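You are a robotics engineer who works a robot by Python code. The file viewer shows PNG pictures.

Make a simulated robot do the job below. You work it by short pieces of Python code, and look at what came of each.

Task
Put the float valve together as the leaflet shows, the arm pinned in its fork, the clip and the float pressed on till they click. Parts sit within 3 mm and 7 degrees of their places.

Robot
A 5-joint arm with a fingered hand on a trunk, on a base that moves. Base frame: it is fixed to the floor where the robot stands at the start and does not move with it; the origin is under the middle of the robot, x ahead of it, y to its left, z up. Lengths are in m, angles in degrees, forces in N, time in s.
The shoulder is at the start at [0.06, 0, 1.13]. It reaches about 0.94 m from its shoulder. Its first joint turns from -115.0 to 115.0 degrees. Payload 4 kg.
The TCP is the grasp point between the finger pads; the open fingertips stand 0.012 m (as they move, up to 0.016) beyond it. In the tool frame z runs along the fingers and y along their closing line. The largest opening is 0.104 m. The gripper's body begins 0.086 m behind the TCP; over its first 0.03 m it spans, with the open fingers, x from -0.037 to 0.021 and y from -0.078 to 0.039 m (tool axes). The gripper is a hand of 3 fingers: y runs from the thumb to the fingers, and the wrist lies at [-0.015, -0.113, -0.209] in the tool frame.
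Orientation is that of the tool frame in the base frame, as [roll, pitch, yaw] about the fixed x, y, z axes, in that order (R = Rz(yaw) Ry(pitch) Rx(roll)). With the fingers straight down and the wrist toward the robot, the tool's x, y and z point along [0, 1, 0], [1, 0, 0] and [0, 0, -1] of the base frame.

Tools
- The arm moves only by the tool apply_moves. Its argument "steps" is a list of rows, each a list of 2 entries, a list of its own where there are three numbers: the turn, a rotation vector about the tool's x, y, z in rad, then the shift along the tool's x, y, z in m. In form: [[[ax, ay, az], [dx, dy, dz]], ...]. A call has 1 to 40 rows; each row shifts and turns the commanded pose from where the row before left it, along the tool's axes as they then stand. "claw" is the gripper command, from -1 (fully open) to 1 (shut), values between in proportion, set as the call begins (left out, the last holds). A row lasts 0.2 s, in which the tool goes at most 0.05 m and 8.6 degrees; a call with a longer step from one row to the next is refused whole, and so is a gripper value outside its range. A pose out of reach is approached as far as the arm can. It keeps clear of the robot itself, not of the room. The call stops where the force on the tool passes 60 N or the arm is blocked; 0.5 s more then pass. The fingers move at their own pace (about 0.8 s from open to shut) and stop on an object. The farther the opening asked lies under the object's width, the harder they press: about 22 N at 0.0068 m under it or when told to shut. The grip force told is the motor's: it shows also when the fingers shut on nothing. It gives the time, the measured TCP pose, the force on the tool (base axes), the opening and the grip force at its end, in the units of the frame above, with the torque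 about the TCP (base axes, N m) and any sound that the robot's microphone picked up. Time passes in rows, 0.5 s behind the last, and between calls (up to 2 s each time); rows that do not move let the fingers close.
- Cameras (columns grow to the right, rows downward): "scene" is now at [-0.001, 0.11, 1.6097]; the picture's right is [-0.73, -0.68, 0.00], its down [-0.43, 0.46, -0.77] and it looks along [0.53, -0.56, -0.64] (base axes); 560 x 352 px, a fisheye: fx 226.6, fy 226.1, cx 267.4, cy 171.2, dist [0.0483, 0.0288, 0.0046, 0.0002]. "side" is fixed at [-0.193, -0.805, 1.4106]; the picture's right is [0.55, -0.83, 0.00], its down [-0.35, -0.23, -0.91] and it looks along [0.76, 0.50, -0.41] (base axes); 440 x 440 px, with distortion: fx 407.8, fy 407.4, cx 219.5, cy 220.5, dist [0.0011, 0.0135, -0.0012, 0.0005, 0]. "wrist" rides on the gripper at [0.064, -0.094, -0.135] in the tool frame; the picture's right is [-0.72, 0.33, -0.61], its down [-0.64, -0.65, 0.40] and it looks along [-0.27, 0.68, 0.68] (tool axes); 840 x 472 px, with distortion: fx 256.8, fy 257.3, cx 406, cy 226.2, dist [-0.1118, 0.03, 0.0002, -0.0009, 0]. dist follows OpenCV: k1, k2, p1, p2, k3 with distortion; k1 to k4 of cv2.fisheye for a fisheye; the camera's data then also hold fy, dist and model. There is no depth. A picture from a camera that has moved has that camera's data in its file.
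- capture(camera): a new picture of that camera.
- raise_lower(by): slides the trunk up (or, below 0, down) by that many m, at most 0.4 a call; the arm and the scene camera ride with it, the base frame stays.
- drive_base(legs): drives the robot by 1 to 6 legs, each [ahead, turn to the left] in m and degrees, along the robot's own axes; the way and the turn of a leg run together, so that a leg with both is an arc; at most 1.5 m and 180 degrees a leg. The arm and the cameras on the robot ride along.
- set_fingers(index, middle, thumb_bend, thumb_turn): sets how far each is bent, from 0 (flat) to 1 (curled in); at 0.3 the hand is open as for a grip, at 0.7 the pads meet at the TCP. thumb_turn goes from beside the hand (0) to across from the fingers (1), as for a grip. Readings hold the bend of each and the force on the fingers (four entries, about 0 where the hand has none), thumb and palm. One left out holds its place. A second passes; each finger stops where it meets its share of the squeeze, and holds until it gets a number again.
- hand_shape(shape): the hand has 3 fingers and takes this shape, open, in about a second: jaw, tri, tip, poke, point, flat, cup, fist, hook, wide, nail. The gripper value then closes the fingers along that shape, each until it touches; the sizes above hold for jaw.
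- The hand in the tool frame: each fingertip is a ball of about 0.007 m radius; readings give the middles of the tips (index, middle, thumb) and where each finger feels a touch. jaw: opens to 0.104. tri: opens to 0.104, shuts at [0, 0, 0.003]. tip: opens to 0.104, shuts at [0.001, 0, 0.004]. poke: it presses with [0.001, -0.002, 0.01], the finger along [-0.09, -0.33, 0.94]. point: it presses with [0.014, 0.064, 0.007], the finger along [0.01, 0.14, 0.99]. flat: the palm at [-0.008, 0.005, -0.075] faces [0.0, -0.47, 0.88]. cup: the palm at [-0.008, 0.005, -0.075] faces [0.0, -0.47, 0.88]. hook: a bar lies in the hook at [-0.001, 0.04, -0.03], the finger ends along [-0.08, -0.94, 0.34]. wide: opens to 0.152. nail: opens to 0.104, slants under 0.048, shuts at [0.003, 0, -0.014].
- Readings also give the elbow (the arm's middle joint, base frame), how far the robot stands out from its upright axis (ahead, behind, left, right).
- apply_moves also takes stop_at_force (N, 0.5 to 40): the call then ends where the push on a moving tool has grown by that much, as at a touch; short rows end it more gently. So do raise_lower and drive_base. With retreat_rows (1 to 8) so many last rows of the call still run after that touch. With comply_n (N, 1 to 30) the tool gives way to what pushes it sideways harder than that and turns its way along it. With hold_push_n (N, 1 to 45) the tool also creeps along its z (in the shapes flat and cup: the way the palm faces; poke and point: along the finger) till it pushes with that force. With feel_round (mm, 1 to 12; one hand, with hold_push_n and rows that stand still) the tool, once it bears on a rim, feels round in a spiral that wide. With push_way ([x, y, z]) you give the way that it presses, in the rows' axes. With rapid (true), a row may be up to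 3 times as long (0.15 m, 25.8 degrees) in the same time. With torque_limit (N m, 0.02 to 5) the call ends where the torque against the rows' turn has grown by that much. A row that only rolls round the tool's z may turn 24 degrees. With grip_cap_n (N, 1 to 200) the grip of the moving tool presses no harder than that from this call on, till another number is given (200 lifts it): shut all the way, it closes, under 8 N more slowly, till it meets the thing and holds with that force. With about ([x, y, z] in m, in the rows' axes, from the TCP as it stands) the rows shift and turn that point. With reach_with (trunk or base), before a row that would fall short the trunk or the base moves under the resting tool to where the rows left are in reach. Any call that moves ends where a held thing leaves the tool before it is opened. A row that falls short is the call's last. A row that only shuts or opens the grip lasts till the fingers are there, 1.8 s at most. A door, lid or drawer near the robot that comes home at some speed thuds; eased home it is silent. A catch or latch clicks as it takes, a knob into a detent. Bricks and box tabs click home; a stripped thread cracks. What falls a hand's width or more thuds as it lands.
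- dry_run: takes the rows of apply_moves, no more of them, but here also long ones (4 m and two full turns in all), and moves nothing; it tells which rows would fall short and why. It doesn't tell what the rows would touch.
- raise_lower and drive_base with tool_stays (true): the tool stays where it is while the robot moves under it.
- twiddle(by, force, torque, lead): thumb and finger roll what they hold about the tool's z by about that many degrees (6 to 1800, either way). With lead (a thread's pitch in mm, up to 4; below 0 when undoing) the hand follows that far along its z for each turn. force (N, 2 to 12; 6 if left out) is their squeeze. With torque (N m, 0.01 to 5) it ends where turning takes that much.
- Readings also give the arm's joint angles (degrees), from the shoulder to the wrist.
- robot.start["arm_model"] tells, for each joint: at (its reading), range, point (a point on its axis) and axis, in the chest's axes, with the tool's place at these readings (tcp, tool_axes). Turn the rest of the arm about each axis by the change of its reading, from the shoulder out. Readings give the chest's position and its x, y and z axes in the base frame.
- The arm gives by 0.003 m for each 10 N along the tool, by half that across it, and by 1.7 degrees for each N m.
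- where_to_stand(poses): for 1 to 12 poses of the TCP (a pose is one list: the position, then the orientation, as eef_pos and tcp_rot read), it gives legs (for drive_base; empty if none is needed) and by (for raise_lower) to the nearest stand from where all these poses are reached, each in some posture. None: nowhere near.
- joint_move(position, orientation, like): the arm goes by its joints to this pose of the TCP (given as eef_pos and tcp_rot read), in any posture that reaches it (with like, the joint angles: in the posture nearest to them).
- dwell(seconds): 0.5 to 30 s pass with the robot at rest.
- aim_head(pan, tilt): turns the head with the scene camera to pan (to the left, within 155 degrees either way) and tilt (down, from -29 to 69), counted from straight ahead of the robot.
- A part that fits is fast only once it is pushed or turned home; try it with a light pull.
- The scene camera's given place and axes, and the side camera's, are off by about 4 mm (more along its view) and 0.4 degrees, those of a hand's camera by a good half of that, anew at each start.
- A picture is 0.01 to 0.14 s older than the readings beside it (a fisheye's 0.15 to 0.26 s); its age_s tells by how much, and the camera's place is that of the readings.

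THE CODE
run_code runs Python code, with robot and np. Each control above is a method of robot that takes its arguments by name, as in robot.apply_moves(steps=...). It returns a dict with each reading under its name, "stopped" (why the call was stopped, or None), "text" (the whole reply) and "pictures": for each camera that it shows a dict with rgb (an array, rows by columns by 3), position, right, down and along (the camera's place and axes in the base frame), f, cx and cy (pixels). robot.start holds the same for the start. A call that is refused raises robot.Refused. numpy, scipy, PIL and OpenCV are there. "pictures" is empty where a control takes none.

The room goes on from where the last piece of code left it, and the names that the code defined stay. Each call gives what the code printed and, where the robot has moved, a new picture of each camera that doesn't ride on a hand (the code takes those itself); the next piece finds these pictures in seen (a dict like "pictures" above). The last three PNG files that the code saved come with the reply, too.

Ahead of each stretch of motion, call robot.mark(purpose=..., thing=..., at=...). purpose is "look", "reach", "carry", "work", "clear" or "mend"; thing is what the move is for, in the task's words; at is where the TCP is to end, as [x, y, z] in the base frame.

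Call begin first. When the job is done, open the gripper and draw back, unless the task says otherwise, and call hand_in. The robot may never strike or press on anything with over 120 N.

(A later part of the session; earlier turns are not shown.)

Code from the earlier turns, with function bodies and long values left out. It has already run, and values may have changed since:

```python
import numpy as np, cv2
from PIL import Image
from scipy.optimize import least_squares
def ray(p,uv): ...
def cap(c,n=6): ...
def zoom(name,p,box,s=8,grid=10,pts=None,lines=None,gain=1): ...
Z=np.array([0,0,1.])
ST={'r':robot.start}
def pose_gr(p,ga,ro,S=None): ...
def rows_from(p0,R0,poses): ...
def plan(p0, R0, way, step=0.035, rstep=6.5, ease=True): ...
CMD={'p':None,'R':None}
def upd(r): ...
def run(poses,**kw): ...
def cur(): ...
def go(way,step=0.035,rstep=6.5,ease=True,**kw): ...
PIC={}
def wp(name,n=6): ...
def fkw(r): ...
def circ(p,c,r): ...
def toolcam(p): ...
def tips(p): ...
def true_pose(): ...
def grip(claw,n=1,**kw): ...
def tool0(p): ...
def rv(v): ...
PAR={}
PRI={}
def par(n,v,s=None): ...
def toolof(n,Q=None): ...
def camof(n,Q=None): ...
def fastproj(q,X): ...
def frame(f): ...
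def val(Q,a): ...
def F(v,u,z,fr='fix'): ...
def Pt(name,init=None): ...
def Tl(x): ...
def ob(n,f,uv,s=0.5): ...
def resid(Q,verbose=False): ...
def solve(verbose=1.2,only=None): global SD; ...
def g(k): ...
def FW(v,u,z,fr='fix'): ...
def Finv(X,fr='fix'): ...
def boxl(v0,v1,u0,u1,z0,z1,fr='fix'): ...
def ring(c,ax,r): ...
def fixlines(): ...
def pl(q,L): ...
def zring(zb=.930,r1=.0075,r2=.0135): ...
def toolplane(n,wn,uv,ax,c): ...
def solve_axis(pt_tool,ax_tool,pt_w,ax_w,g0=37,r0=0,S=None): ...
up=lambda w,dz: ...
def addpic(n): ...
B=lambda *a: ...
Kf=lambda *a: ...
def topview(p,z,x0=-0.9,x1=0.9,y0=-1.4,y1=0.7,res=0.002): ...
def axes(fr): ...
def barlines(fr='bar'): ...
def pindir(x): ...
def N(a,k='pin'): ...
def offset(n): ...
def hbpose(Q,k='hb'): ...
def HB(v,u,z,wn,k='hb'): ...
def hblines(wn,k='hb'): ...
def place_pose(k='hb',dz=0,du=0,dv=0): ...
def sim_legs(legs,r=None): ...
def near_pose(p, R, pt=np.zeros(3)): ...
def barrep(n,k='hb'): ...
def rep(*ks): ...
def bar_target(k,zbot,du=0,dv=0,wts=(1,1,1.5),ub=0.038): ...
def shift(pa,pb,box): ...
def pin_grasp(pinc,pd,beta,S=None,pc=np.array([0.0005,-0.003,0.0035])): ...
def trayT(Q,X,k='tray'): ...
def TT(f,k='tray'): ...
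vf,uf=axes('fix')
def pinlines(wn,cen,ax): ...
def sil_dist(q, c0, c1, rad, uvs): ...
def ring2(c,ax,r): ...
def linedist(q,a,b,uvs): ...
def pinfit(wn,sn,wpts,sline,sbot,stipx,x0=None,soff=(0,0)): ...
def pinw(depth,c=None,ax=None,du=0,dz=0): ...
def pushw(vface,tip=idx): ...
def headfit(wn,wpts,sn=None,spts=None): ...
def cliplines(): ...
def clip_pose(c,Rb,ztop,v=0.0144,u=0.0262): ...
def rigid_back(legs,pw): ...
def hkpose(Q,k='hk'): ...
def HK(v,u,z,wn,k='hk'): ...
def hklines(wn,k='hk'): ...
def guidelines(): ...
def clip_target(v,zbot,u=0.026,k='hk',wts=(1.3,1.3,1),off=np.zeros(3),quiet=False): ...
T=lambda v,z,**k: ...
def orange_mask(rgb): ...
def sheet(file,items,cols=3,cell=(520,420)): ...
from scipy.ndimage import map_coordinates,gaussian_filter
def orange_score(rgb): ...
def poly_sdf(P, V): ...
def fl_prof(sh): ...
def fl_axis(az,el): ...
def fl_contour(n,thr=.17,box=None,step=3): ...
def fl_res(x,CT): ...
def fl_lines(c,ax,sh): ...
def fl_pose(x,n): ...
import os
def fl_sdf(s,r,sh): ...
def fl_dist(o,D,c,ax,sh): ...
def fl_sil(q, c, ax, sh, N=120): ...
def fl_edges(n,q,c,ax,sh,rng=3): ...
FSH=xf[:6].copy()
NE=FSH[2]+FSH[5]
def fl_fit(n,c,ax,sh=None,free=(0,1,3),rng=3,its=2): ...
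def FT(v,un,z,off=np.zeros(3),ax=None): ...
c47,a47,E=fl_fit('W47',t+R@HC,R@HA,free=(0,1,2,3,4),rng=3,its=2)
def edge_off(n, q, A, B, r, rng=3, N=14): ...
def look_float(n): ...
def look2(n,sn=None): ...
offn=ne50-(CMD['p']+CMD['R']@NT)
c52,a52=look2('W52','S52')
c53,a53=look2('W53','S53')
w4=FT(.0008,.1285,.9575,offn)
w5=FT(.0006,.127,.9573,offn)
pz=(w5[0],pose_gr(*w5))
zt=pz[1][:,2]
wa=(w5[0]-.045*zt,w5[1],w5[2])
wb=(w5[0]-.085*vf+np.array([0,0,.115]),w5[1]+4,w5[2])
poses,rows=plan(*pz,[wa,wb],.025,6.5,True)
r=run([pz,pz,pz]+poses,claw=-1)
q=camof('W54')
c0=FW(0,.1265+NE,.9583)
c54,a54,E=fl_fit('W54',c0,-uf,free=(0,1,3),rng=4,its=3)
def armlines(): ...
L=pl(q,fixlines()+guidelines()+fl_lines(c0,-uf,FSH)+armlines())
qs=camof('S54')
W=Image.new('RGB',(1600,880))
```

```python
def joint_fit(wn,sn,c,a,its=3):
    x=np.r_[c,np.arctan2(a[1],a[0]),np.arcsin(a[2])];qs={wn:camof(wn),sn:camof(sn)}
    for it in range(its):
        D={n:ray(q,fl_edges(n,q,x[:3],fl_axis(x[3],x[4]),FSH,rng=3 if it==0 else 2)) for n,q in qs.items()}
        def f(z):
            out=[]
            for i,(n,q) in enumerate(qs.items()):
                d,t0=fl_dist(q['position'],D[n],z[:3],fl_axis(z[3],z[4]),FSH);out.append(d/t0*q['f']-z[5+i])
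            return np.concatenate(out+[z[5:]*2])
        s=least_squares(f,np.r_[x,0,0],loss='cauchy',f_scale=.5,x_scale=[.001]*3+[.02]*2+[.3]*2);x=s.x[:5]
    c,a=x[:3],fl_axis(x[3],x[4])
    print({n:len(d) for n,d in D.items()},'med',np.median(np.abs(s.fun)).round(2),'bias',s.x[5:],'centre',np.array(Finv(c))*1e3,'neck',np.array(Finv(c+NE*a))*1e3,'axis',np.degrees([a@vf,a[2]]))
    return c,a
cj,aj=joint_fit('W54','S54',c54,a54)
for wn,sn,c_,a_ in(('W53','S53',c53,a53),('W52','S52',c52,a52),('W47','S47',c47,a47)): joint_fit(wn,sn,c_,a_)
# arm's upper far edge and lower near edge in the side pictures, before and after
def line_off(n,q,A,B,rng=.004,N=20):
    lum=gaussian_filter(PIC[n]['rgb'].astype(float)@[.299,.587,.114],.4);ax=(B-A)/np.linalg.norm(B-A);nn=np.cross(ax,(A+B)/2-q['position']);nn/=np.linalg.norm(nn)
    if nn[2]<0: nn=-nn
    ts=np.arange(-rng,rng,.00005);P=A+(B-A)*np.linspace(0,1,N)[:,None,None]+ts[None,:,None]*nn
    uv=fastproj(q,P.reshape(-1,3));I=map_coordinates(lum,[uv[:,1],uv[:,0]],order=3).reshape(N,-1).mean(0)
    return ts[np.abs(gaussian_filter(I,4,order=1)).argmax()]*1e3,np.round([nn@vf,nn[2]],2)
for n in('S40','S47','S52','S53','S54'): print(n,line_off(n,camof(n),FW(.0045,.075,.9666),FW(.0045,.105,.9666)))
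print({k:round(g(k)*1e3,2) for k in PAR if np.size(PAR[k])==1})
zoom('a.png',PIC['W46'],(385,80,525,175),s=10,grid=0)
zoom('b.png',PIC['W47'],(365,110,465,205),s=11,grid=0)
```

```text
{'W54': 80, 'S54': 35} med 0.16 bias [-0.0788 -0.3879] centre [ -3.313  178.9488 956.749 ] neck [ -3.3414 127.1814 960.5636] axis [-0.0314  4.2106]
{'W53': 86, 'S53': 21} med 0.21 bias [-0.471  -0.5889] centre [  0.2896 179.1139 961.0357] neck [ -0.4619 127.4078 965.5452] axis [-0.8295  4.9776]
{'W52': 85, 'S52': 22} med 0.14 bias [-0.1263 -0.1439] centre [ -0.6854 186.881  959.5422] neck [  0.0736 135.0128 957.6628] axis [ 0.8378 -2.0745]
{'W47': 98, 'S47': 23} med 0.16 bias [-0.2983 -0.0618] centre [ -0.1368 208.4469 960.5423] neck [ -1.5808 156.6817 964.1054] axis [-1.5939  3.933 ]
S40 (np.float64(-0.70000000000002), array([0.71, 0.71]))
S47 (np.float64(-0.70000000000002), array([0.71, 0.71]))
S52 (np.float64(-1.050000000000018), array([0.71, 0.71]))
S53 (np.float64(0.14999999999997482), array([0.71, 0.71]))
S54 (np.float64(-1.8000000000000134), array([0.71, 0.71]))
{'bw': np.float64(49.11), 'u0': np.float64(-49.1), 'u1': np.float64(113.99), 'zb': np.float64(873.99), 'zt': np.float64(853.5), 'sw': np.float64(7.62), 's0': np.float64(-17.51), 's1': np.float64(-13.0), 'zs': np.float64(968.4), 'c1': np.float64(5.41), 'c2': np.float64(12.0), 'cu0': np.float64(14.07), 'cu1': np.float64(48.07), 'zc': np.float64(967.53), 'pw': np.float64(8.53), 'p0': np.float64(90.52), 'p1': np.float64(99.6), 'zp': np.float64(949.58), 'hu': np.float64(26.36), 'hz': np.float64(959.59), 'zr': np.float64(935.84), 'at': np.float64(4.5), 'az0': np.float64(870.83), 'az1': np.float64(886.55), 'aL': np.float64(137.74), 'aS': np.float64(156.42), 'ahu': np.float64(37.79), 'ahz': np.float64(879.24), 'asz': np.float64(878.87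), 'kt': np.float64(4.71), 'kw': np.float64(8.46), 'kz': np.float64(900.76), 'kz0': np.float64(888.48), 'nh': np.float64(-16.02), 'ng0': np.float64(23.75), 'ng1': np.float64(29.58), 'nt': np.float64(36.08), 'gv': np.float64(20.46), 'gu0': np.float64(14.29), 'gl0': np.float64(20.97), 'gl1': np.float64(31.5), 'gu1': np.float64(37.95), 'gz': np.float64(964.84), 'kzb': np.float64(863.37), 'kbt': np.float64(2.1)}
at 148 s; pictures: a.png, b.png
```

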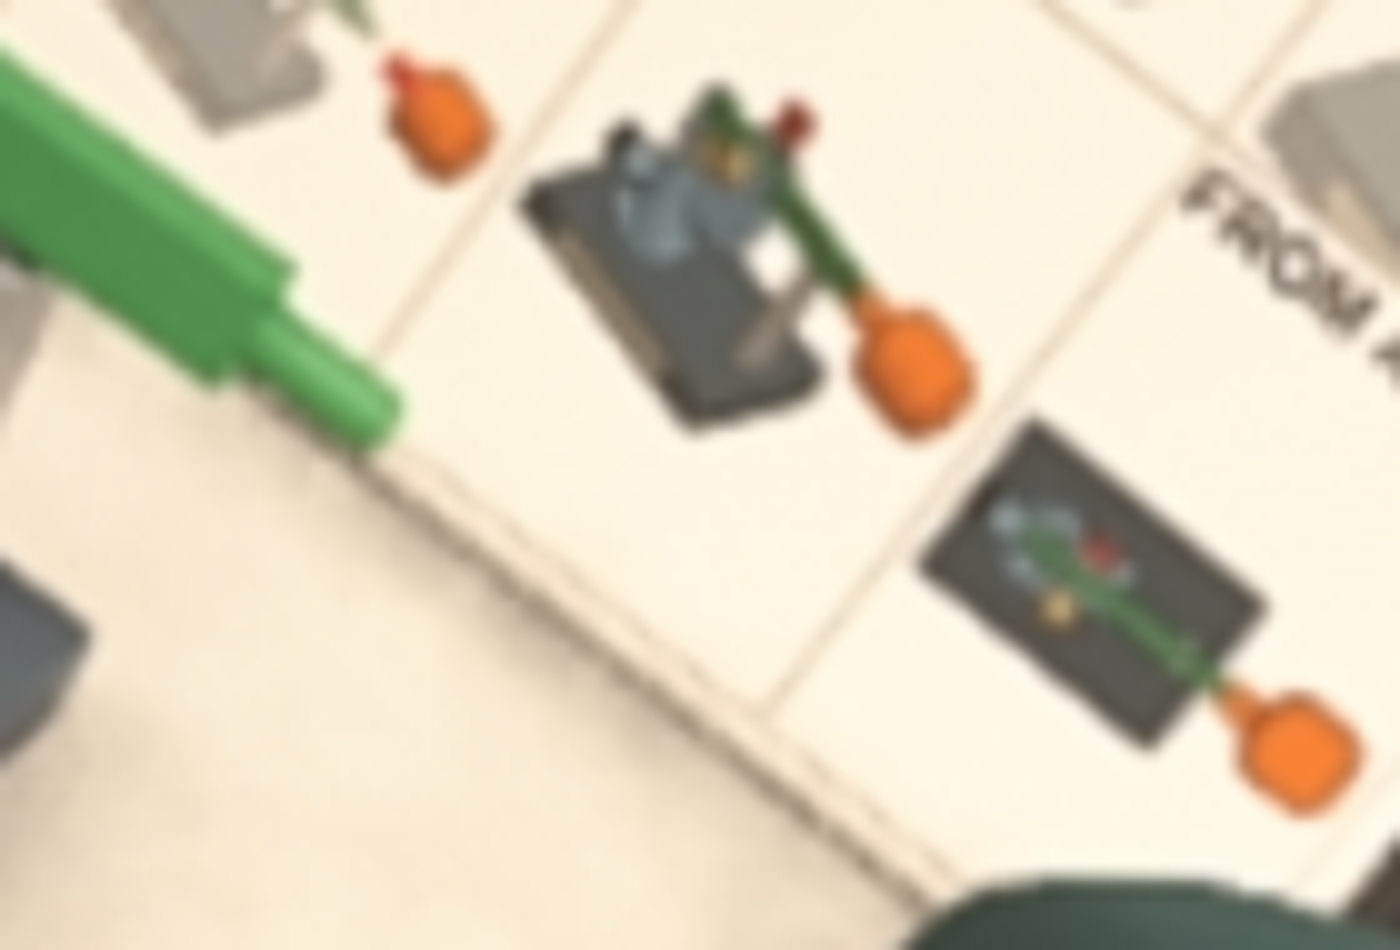

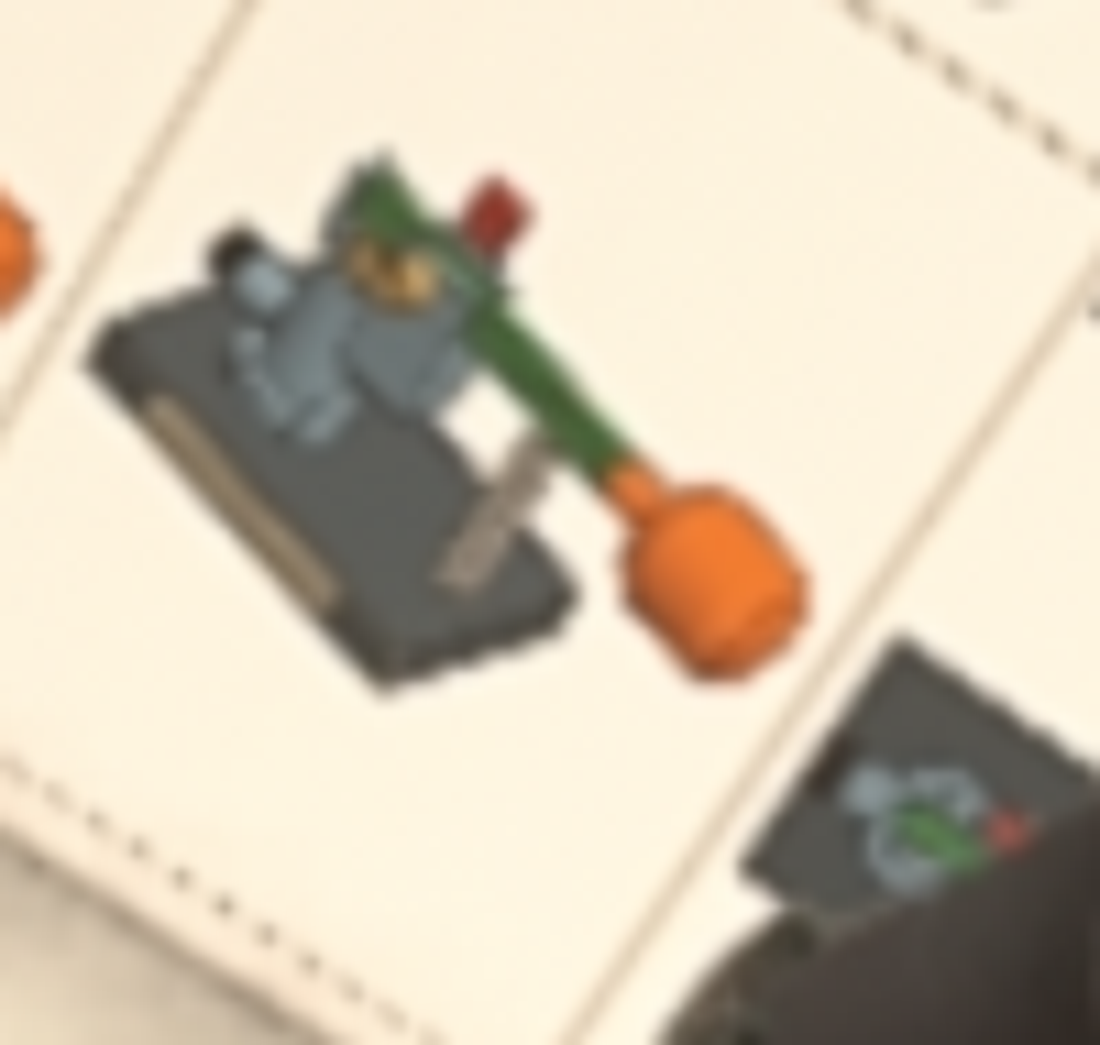

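```python
from scipy.optimize import brentq
tips=np.array(ST['r']['fingertips'])[:2];TM=tips.mean(0)
def nudge_pose(v,z,ga=45,u=.179,off=np.zeros(3)):
    X=FW(v,u,z)-off
    def f(x):
        R=pose_gr(x[:3],ga,x[3]);return np.r_[(x[:3]+R@TM-X)*100,R[:,1]@uf]
    s=least_squares(f,np.r_[X-.058*vf,20]);return s.x[:3],ga,s.x[3]
offt=toolof('W54')[0]-CMD['p'];print(offt)
V0=-.0035-.0268-.007
wn=nudge_pose(V0-.005,.957,off=offt*.5);wn1=nudge_pose(V0-.012,1.0,ga=40,off=offt*.5)
R=pose_gr(*wn);print(wn,'tool z (v,u,z)',R[:,2]@np.array([vf,uf,Z]).T,[np.round(np.array(Finv(wn[0]+R@x))*1e3,1) for x in ST['r']['fingertips']])
poses,rows=plan(*cur(),[wn1,wn],.025,6.5,True)
print(robot.dry_run(steps=rows)['text'][:100],[np.round(np.array(Finv(p_+R_@TM))*1e3).tolist() for p_,R_ in poses])
robot.mark(purpose='mend',thing='float',at=[float(x) for x in wn[0]])
r=run(poses)
addpic('W55');PRI['eW55']=PRI['eW30'];PIC['S55']=cap('side',8)
t,R=toolof('W55');print('tips',[np.round(np.array(Finv(t+R@x))*1e3,1) for x in r['fingertips']])
q=camof('W55');c55,a55,E=fl_fit('W55',np.r_[cj[:2],.9568],a54,free=(0,1),rng=4,its=3);print(np.array(Finv(c55))*1e3)
zoom('a.png',PIC['W55'],(235,100,475,290),s=5.5,grid=20,lines=pl(q,fixlines()+armlines()+fl_lines(c55,a55,FSH)),gain=1.2)
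zoom('b.png',PIC['S55'],(215,225,325,335),s=8)
```

```text
[ 0.0023 -0.0006  0.003 ]
(array([ 0.3508, -0.5026,  0.9557]), 45, np.float64(29.454667194826225)) tool z (v,u,z) [ 0.0621 -0.3485 -0.9353] [array([-44.2, 171.5, 959.2]), array([-42.7, 187. , 951.7]), array([-161.3,  177.1,  949.4])]
every row is in reach
fingertips at the last pose, as now bent (base frame): [[0.405, -0.524, 0.96], [[-37.0, 180.0, 1046.0], [-44.0, 180.0, 1031.0], [-50.0, 179.0, 1010.0], [-50.0, 179.0, 987.0], [-47.0, 179.0, 968.0], [-43.0, 179.0, 955.0]]
err mm [-0.1792 -0.5908  1.7811] deg [ 0.2724  0.8616 -0.2234]
stopped: None | eef_pos: [0.3506, -0.5032, 0.9575] | tcp_rot: [176.9, -20.2, 62.8] | ft_force: [0.6, 0.3, 0.1] | ft_torque: [0.0, -0.02, 0.05] | opening: 0.0981 | grip_force: 0.1 | finger forces: [0.0, 0.0, 0.1, 0.0, 0.0, 0.0] | fingertips: [[0.0062, 0.0574, 0.0026], [-0.011, 0.0584, 0.0043], [0.0002, -0.0601, 0.0026]]
tool [ 0.3506 -0.5034  0.9581] cmd [ 0.3508 -0.5026  0.9557] diff [-0.2054 -0.7948  2.3346]
tips [array([-43.9, 172.6, 960.7]), array([-42.6, 188.1, 953.2]), array([-161.2,  177.6,  952.6])]
W55 n 67 med 0.28 [ 0.4374 -0.5508  0.9568] [60.4357 -0.    ]
[ -2.4146 180.0468 956.8   ]
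at 150 s; pictures: scene, side, a.png, b.png
```

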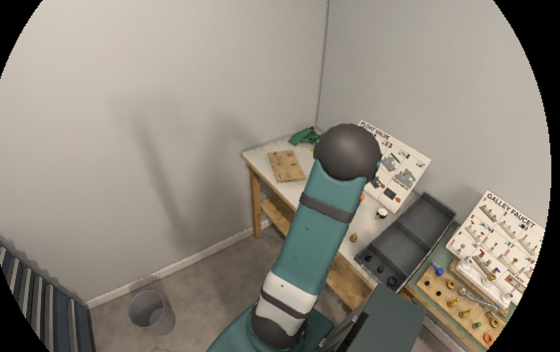

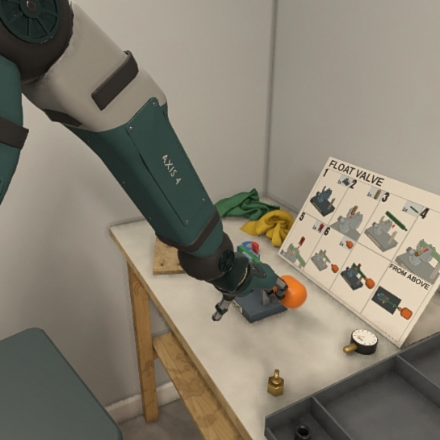

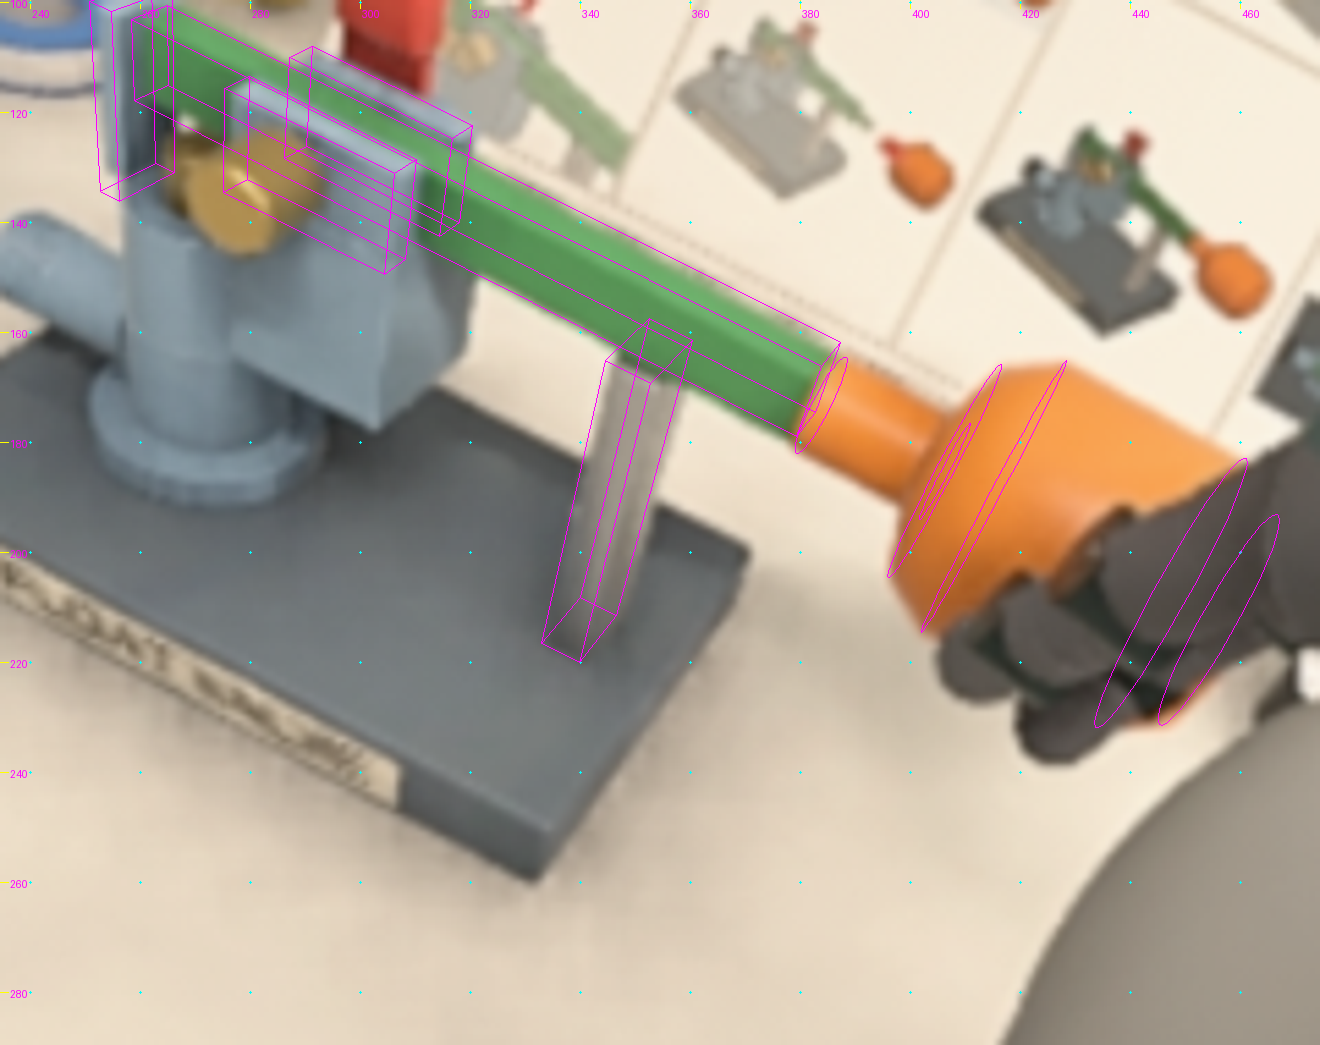

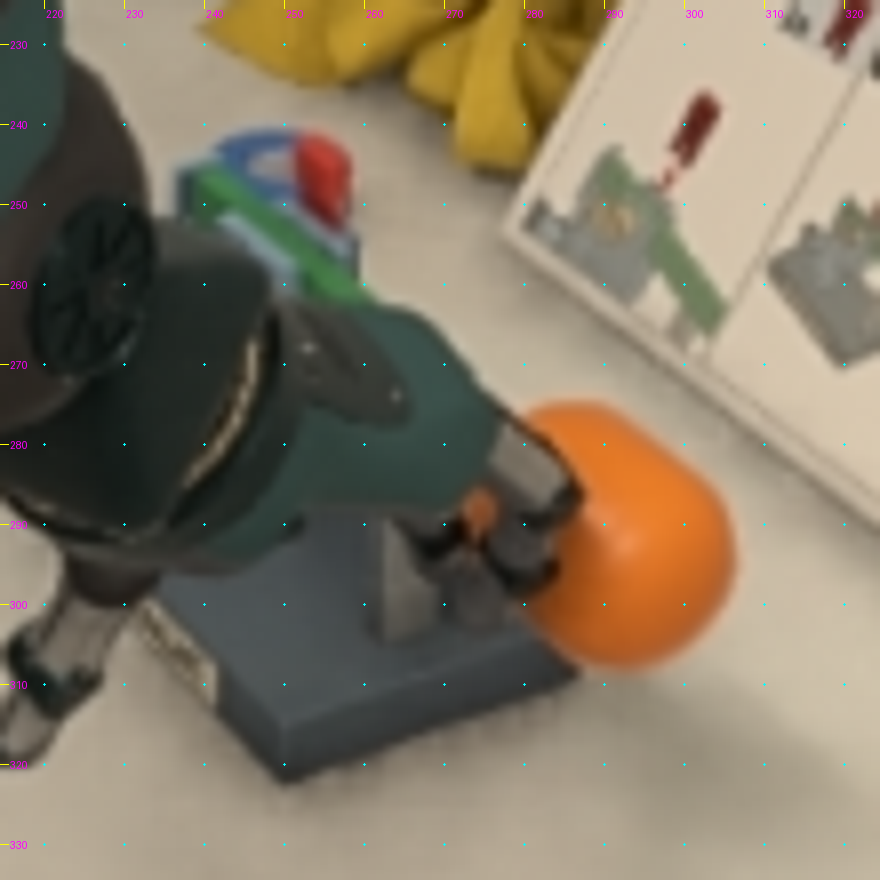

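```python
BF=(290,272,310,311)
print('before',shift(PIC['S54'],PIC['S55'],BF))
qs=camof('S54');J=(fastproj(qs,np.array([cj+.001*vf]))-fastproj(qs,np.array([cj])))[0];Jz=(fastproj(qs,np.array([cj+.001*Z]))-fastproj(qs,np.array([cj])))[0];print(J,Jz)
wp_=nudge_pose(V0-.005+.0075,.957,off=offt*.5)
robot.mark(purpose='mend',thing='float',at=[float(x) for x in wp_[0]])
r=go([wp_],step=.002,ease=True,stop_at_force=3)
print([l for l in r['text'].split('\n') if l.startswith(('touch','heard'))])
def check(n):
    addpic('W'+n);PRI['eW'+n]=PRI['eW30'];PIC['S'+n]=cap('side',8)
    t,R=toolof('W'+n);print('tips',[np.round(np.array(Finv(t+R@x))*1e3,1) for x in ST['r']['fingertips']])
    s_=shift(PIC['S54'],PIC['S'+n],BF);print('side shift',s_,'-> dv,dz',np.linalg.solve(np.c_[J,Jz],s_[0]))
    q=camof('W'+n);c,a,E=fl_fit('W'+n,np.r_[cj[:2],.9568]+.002*vf,-uf,free=(0,1),rng=4,its=3);print(np.array(Finv(c))*1e3)
    zoom('a.png',PIC['W'+n],(235,100,475,290),s=5.5,grid=20,lines=pl(q,fixlines()+armlines()+fl_lines(c,a,FSH)),gain=1.2)
check('56')
```

```text
before (array([0.2199, 0.0007]), 0.971)
[ 0.4144 -0.1402] [ 0.036  -0.4309]
err mm [-0.2066 -0.6796  1.8991] deg [ 0.3806  0.9264 -0.4096]
stopped: None | eef_pos: [0.3572, -0.5068, 0.9575] | tcp_rot: [176.9, -20.0, 62.6] | ft_force: [0.8, 0.5, -0.5] | ft_torque: [0.0, -0.05, 0.05] | opening: 0.0981 | grip_force: 0.0 | finger forces: [0.0, 0.1, 0.0, 0.0, 0.1, 0.1] | fingertips: [[0.0062, 0.0574, 0.0026], [-0.011, 0.0584, 0.0043], [0.0002, -0.0601, 0.0026]]
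[]
tool [ 0.3578 -0.5065  0.9581] cmd [ 0.3574 -0.5061  0.9556] diff [ 0.4109 -0.3441  2.4797]
tips [array([-36.1, 172. , 960.7]), array([-34.8, 187.6, 953.2]), array([-153.4,  176.8,  952.7])]
side shift (array([ 2.3213, -0.3362]), 0.866) -> dv,dz [ 5.6954 -1.0727]
W56 n 65 med 0.24 [ 0.4433 -0.5523  0.9568] [61.9423 -0.    ]
[  3.5374 178.5464 956.8   ]
at 151 s; pictures: scene, side, a.png
```

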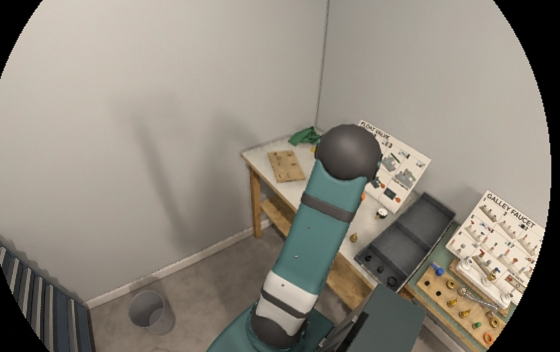

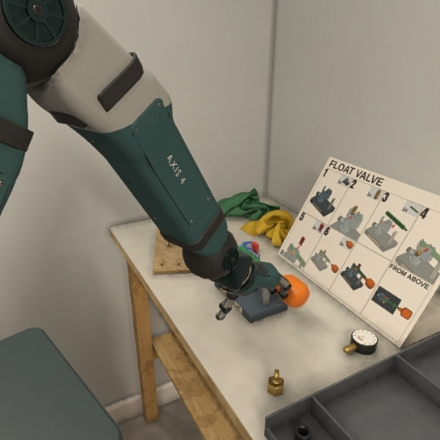

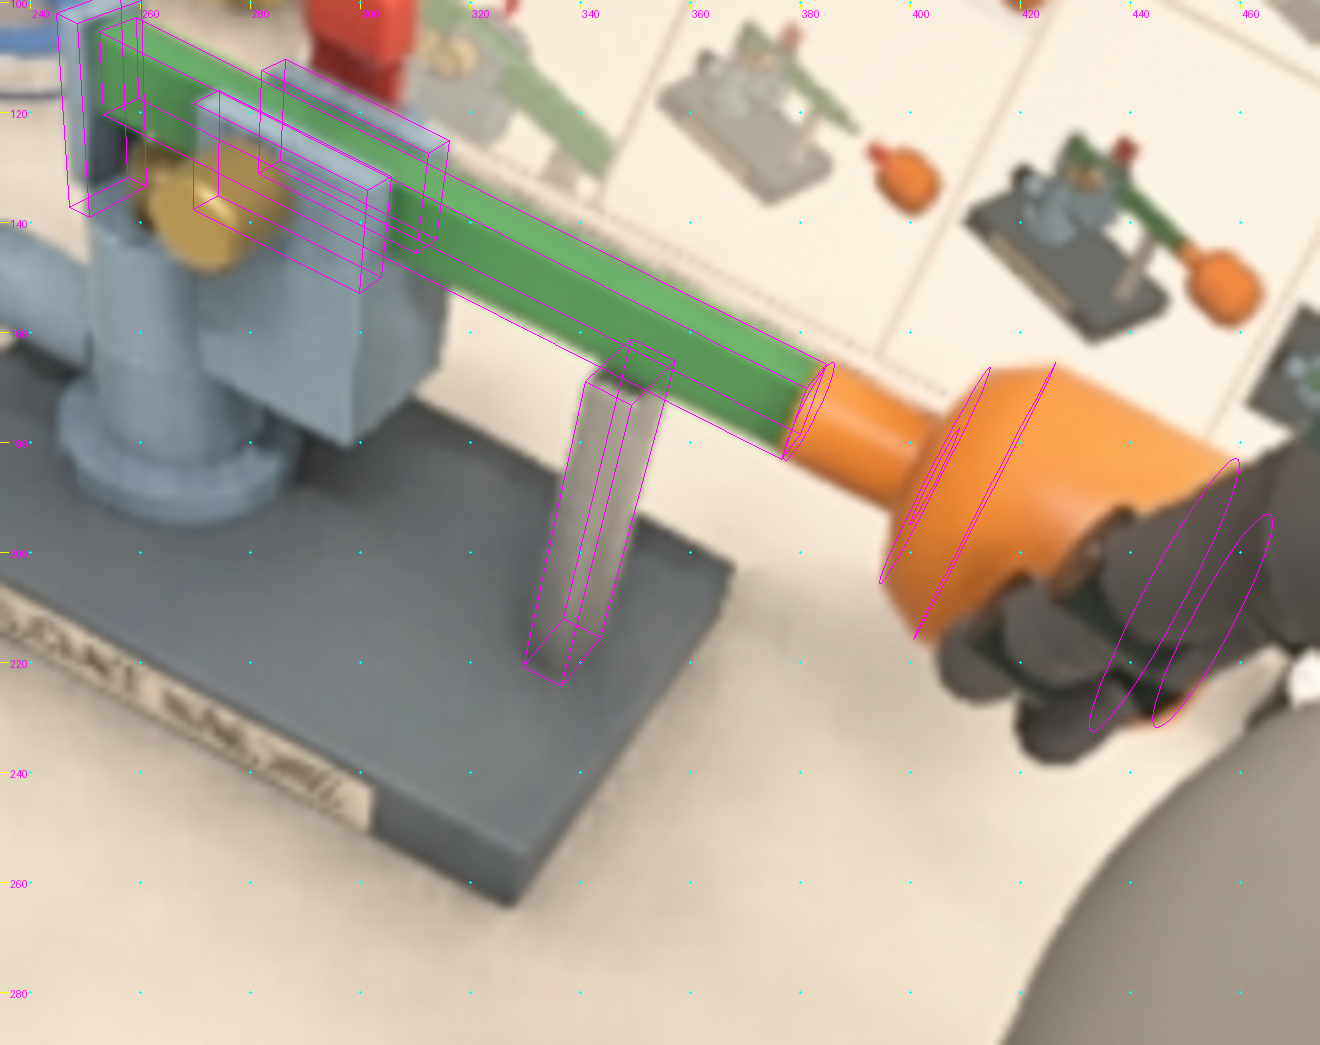

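```python
def pivot_fit(names,v0=0,z0=.957,its=3,u0=.1788):
    piv=FW(0,.0264,.9596);qs={n:camof(n) for n in names};x=np.array([v0,u0,z0])
    def ca(x):
        c=FW(*x[:3]);a=piv-c;return c,a/np.linalg.norm(a)
    for it in range(its):
        D={n:ray(q,fl_edges(n,q,*ca(x),FSH,rng=3 if it==0 else 2)) for n,q in qs.items()}
        def f(z):
            out=[]
            for i,(n,q) in enumerate(qs.items()):
                d,t0=fl_dist(q['position'],D[n],*ca(z),FSH);out.append(d/t0*q['f']-z[3+i])
            return np.concatenate(out+[z[3:]*2])
        s=least_squares(f,np.r_[x,np.zeros(len(qs))],loss='cauchy',f_scale=.5,x_scale=[.001]*3+[.3]*len(qs));x=s.x[:3]
    print(names,{n:len(d) for n,d in D.items()},'med',np.median(np.abs(s.fun)).round(2),'bias',s.x[3:].round(2),'centre',(x*1e3).round(2));return x
pivot_fit(['W54','S54'],-.003);pivot_fit(['W54','W55','S54'],-.003);pivot_fit(['W55','S55'],-.003);x56=pivot_fit(['W56','S56'],.003);pivot_fit(['W53','S53'],.0,.960)
for b in((296,283,309,311),(288,303,304,311),(298,280,310,300)):
    try: s_=shift(PIC['S55'],PIC['S56'],b);print(s_,np.linalg.solve(np.c_[J,Jz],s_[0]))
    except Exception as e: print(e)
W=Image.new('RGB',(1500,1500))
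for i,n in enumerate(['S54','S55','S56']):
    zoom('_t.png',PIC[n],(268,266,318,316),s=15,grid=5,lines=pl(camof(n),fl_lines(FW(0,.1788,.957),-uf,FSH)[:3]));W.paste(Image.open('_t.png'),((i%2)*750,(i//2)*750))
W.save('a.png');os.remove('_t.png')
```

```text
['W54', 'S54'] {'W54': 78, 'S54': 37} med 0.12 bias [-0.01 -0.36] centre [ -3.32 179.21 957.09]
['W54', 'W55', 'S54'] {'W54': 76, 'W55': 72, 'S54': 37} med 0.16 bias [-0.06 -0.14 -0.38] centre [ -3.38 179.45 957.21]
['W55', 'S55'] {'W55': 70, 'S55': 32} med 0.18 bias [-0.2  -0.23] centre [ -4.17 179.87 957.76]
['W56', 'S56'] {'W56': 64, 'S56': 33} med 0.21 bias [-0.03 -0.44] centre [  3.28 178.76 956.86]
['W53', 'S53'] {'W53': 83, 'S53': 21} med 0.23 bias [-0.15 -0.53] centre [  0.64 179.01 960.65]
(array([ 2.3658, -0.9032]), 0.982) [5.6882 0.2456]
(array([ 2.265 , -0.7223]), 0.991) [ 5.4753 -0.1048]
(array([ 2.2265, -0.6738]), 0.945) [ 5.3899 -0.1896]
at 151 s; pictures: a.png
```

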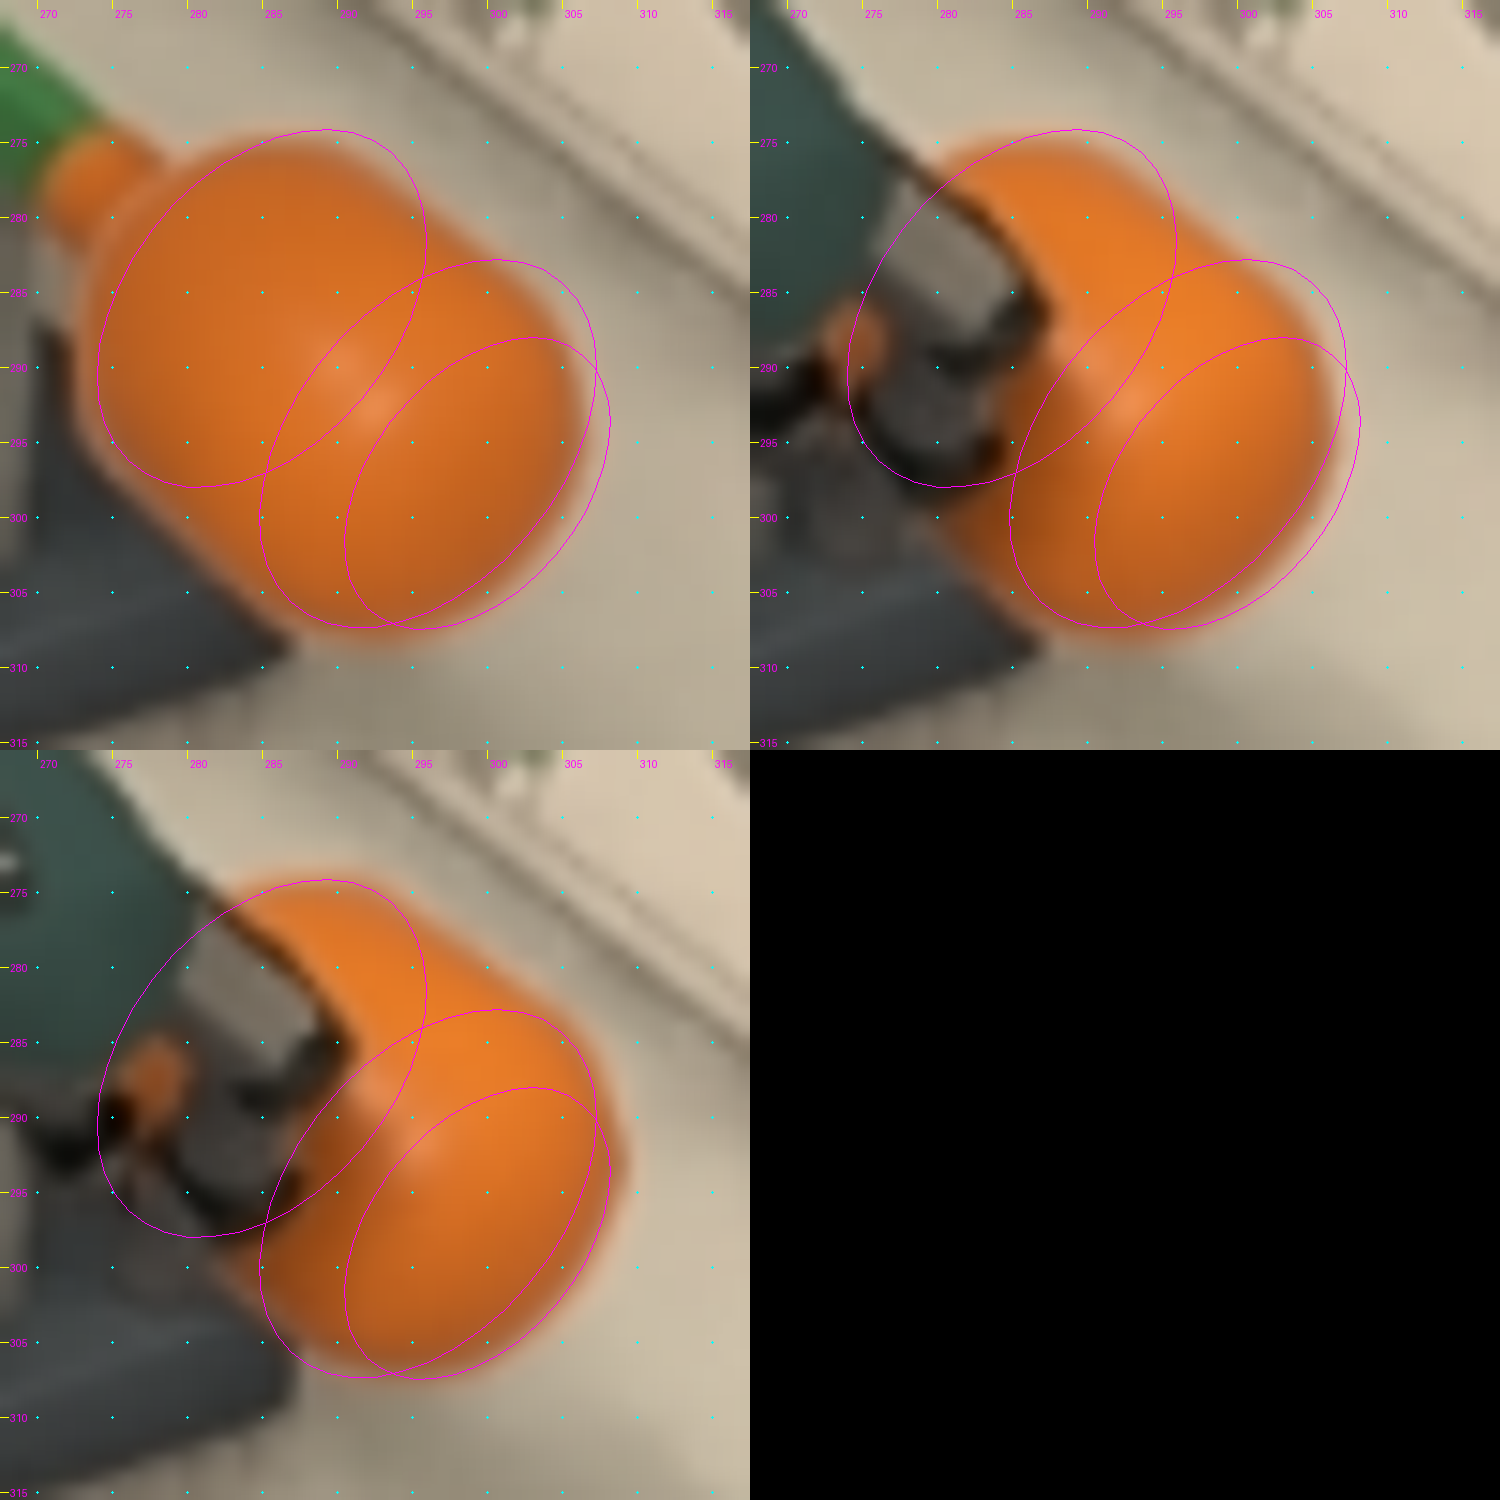

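```python
offt=np.array([0,-.0005,.0024])
NP=lambda v,z,ga=42:nudge_pose(v,z,ga=ga,off=offt)
VC=.034
way=[NP(-.044,.962,45),NP(-.044,.995,44),NP(-.02,1.012,43),NP(.025,1.006),NP(VC+.0085,.982),NP(VC+.0075,.9575)]
poses,rows=plan(*cur(),way,.02,6.5,True)
print(robot.dry_run(steps=rows)['text'][:30])
for p_,R_ in poses:
    pts=[np.array(Finv(p_+R_@x)) for x in ST['r']['fingertips']]
    print([np.round(x[[0,2]]*1e3).tolist() for x in pts],'gap',[round((np.hypot(x[0]-.003,x[2]+.0024-.957)-.0338)*1e3,1) for x in pts])
```

```text
every row is in reach
fingerti
[[-45.0, 964.0], [-43.0, 956.0], [-162.0, 954.0]] gap [np.float64(15.0), np.float64(12.7), np.float64(131.3)]
[[-45.0, 974.0], [-44.0, 966.0], [-162.0, 964.0]] gap [np.float64(17.9), np.float64(14.2), np.float64(131.6)]
[[-45.0, 990.0], [-44.0, 983.0], [-162.0, 982.0]] gap [np.float64(25.9), np.float64(20.6), np.float64(133.6)]
[[-40.0, 1005.0], [-38.0, 997.0], [-157.0, 998.0]] gap [np.float64(32.0), np.float64(25.7), np.float64(131.7)]
[[-19.0, 1013.0], [-17.0, 1006.0], [-136.0, 1007.0]] gap [np.float64(28.6), np.float64(21.5), np.float64(114.7)]
[[4.0, 1011.0], [6.0, 1004.0], [-113.0, 1005.0]] gap [np.float64(22.6), np.float64(15.8), np.float64(92.9)]
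[[24.0, 1007.0], [25.0, 1000.0], [-93.0, 1001.0]] gap [np.float64(22.7), np.float64(17.0), np.float64(73.3)]
[[38.0, 994.0], [39.0, 988.0], [-80.0, 989.0]] gap [np.float64(19.0), np.float64(15.1), np.float64(55.6)]
[[42.0, 980.0], [43.0, 973.0], [-76.0, 974.0]] gap [np.float64(12.5), np.float64(10.3), np.float64(47.3)]
[[41.0, 969.0], [43.0, 962.0], [-76.0, 963.0]] gap [np.float64(7.1), np.float64(6.6), np.float64(45.6)]
[[41.0, 958.0], [42.0, 952.0], [-77.0, 953.0]] gap [np.float64(4.0), np.float64(5.2), np.float64(45.9)]
at 151 s; pictures: scene, side
```

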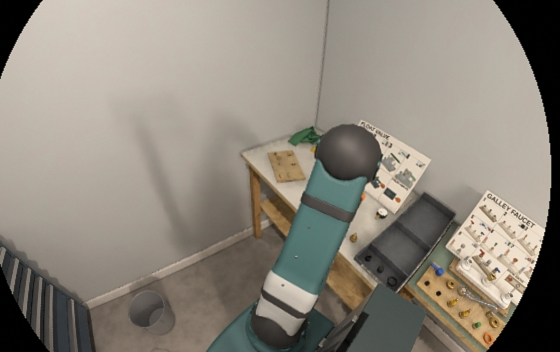

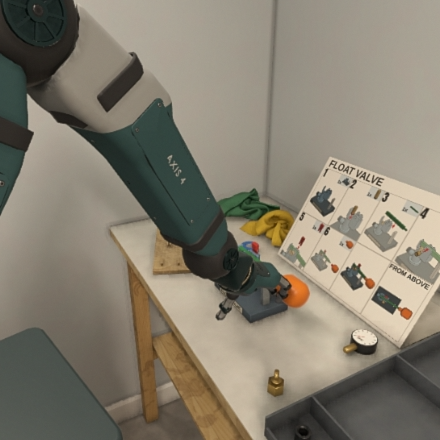

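```python
way[-1]=NP(VC+.0085,.9575);poses,rows=plan(*cur(),way,.02,6.5,True)
robot.mark(purpose='mend',thing='float',at=[float(x) for x in way[-1][0]])
r=run(poses)
print([l for l in r['text'].split('\n') if l.startswith(('touch','heard'))])
def check(n,v0):
    addpic('W'+n);PRI['eW'+n]=PRI['eW30'];PIC['S'+n]=cap('side',8)
    t,R=toolof('W'+n);print('tips',[np.round(np.array(Finv(t+R@x))*1e3,1) for x in ST['r']['fingertips']])
    x=pivot_fit(['W'+n,'S'+n],v0);q=camof('W'+n);c=FW(*x);a=FW(0,.0264,.9596)-c;a/=np.linalg.norm(a)
    print('arm edge in side view',line_off('S'+n,camof('S'+n),FW(.0045,.075,.9666),FW(.0045,.105,.9666)))
    zoom('a.png',PIC['W'+n],(150,120,470,340),s=4,grid=20,lines=pl(q,fixlines()+armlines()+fl_lines(c,a,FSH)),gain=1.2)
    zoom('b.png',PIC['S'+n],(250,250,325,325),s=11,grid=5,lines=pl(camof('S'+n),fl_lines(FW(0,.1788,.957),-uf,FSH)[:3]))
    return x
x57=check('57',.0025)
```

```text
err mm [-0.3026 -0.889   0.5028] deg [ 0.2153  0.932  -0.1632]
stopped: None | eef_pos: [0.4266, -0.543, 0.9576] | tcp_rot: [178.9, -16.6, 62.1] | ft_force: [0.4, -0.9, 0.8] | ft_torque: [-0.02, 0.0, -0.03] | opening: 0.0981 | grip_force: 0.1 | finger forces: [0.0, 0.1, 0.0, 0.0, 0.1, 0.0] | fingertips: [[0.0062, 0.0574, 0.0026], [-0.011, 0.0584, 0.0043], [0.0002, -0.0601, 0.0026]]
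[]
tool [ 0.4264 -0.5424  0.9583] cmd [ 0.4269 -0.5421  0.9571] diff [-0.4657 -0.2437  1.2117]
tips [array([ 41.4, 171.3, 958.7]), array([ 42.5, 187.3, 952.1]), array([-76.1, 176.5, 954.8])]
['W57', 'S57'] {'W57': 85, 'S57': 18} med 0.23 bias [-0.25 -0.33] centre [  2.34 179.59 957.41]
arm edge in side view (np.float64(3.099999999999957), array([0.71, 0.71]))
at 154 s; pictures: scene, side, a.png, b.png
```

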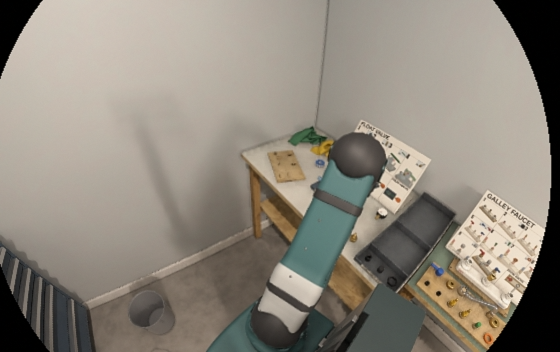

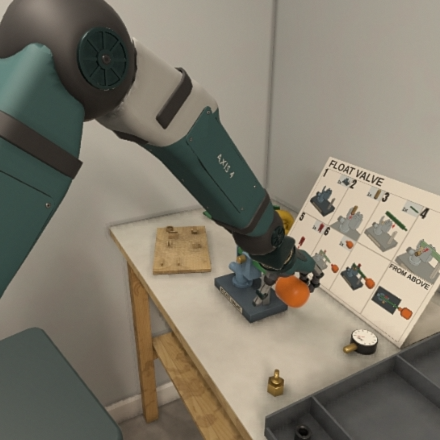

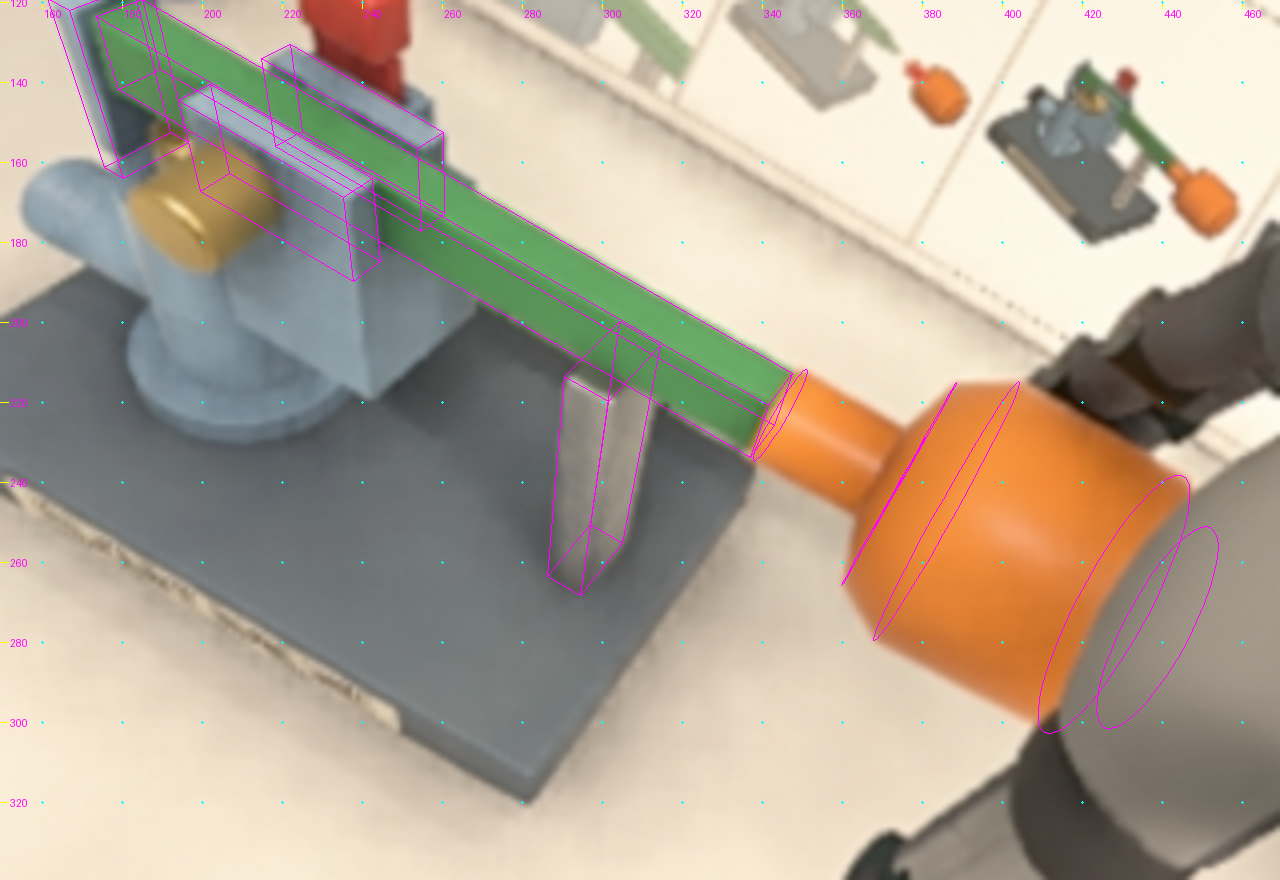

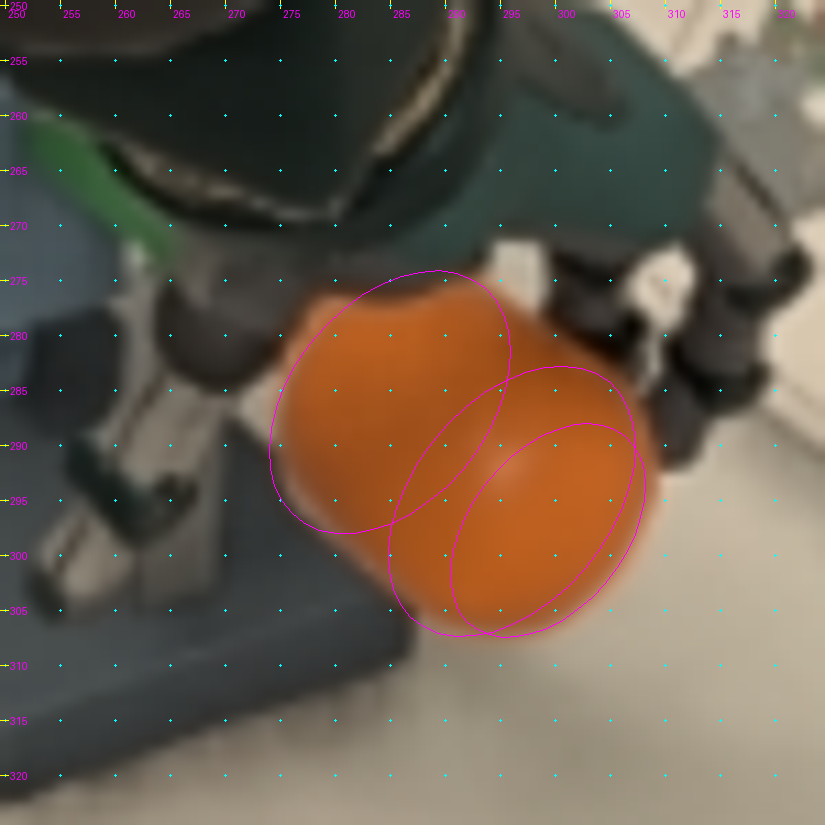

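```python
wq=NP(VC+.0085-.0069,.9575)
robot.mark(purpose='mend',thing='float',at=[float(x) for x in wq[0]])
r=go([wq],step=.0016,ease=True,stop_at_force=3)
print([l for l in r['text'].split('\n') if l.startswith(('touch','heard'))])
x58=check('58',.001)
for b in((282,298,309,311),(288,303,304,311)):
    try: s_=shift(PIC['S57'],PIC['S58'],b);print(s_,np.linalg.solve(np.c_[J,Jz],s_[0]))
    except Exception as e: print(e)
```

```text
err mm [ 0.2903 -1.0226  0.7328] deg [ 0.1624  0.9955 -0.1378]
stopped: None | eef_pos: [0.4211, -0.5399, 0.9579] | tcp_rot: [179.0, -16.7, 62.1] | ft_force: [0.7, -0.2, -0.1] | ft_torque: [0.0, -0.01, -0.01] | opening: 0.0981 | grip_force: 0.1 | finger forces: [0.2, 0.1, 0.1, 0.1, 0.0, 0.0] | fingertips: [[0.0062, 0.0574, 0.0026], [-0.011, 0.0584, 0.0043], [0.0002, -0.0601, 0.0026]]
[]
tool [ 0.4215 -0.5396  0.9582] cmd [ 0.4208 -0.5389  0.9572] diff [ 0.6715 -0.7288  0.9838]
tips [array([ 35.7, 171. , 958.4]), array([ 36.8, 187. , 951.9]), array([-81.7, 176.6, 954.7])]
['W58', 'S58'] {'W58': 91, 'S58': 16} med 0.12 bias [-0.3  -0.13] centre [ -2.84 178.8  958.  ]
arm edge in side view (np.float64(-2.7500000000000075), array([0.71, 0.71]))
(array([-1.6618,  0.7447]), 0.974) [-3.9727 -0.4358]
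(array([-0.7671, -0.0366]), 0.953) [-1.9127  0.7071]
at 156 s; pictures: scene, side, a.png, b.png
```

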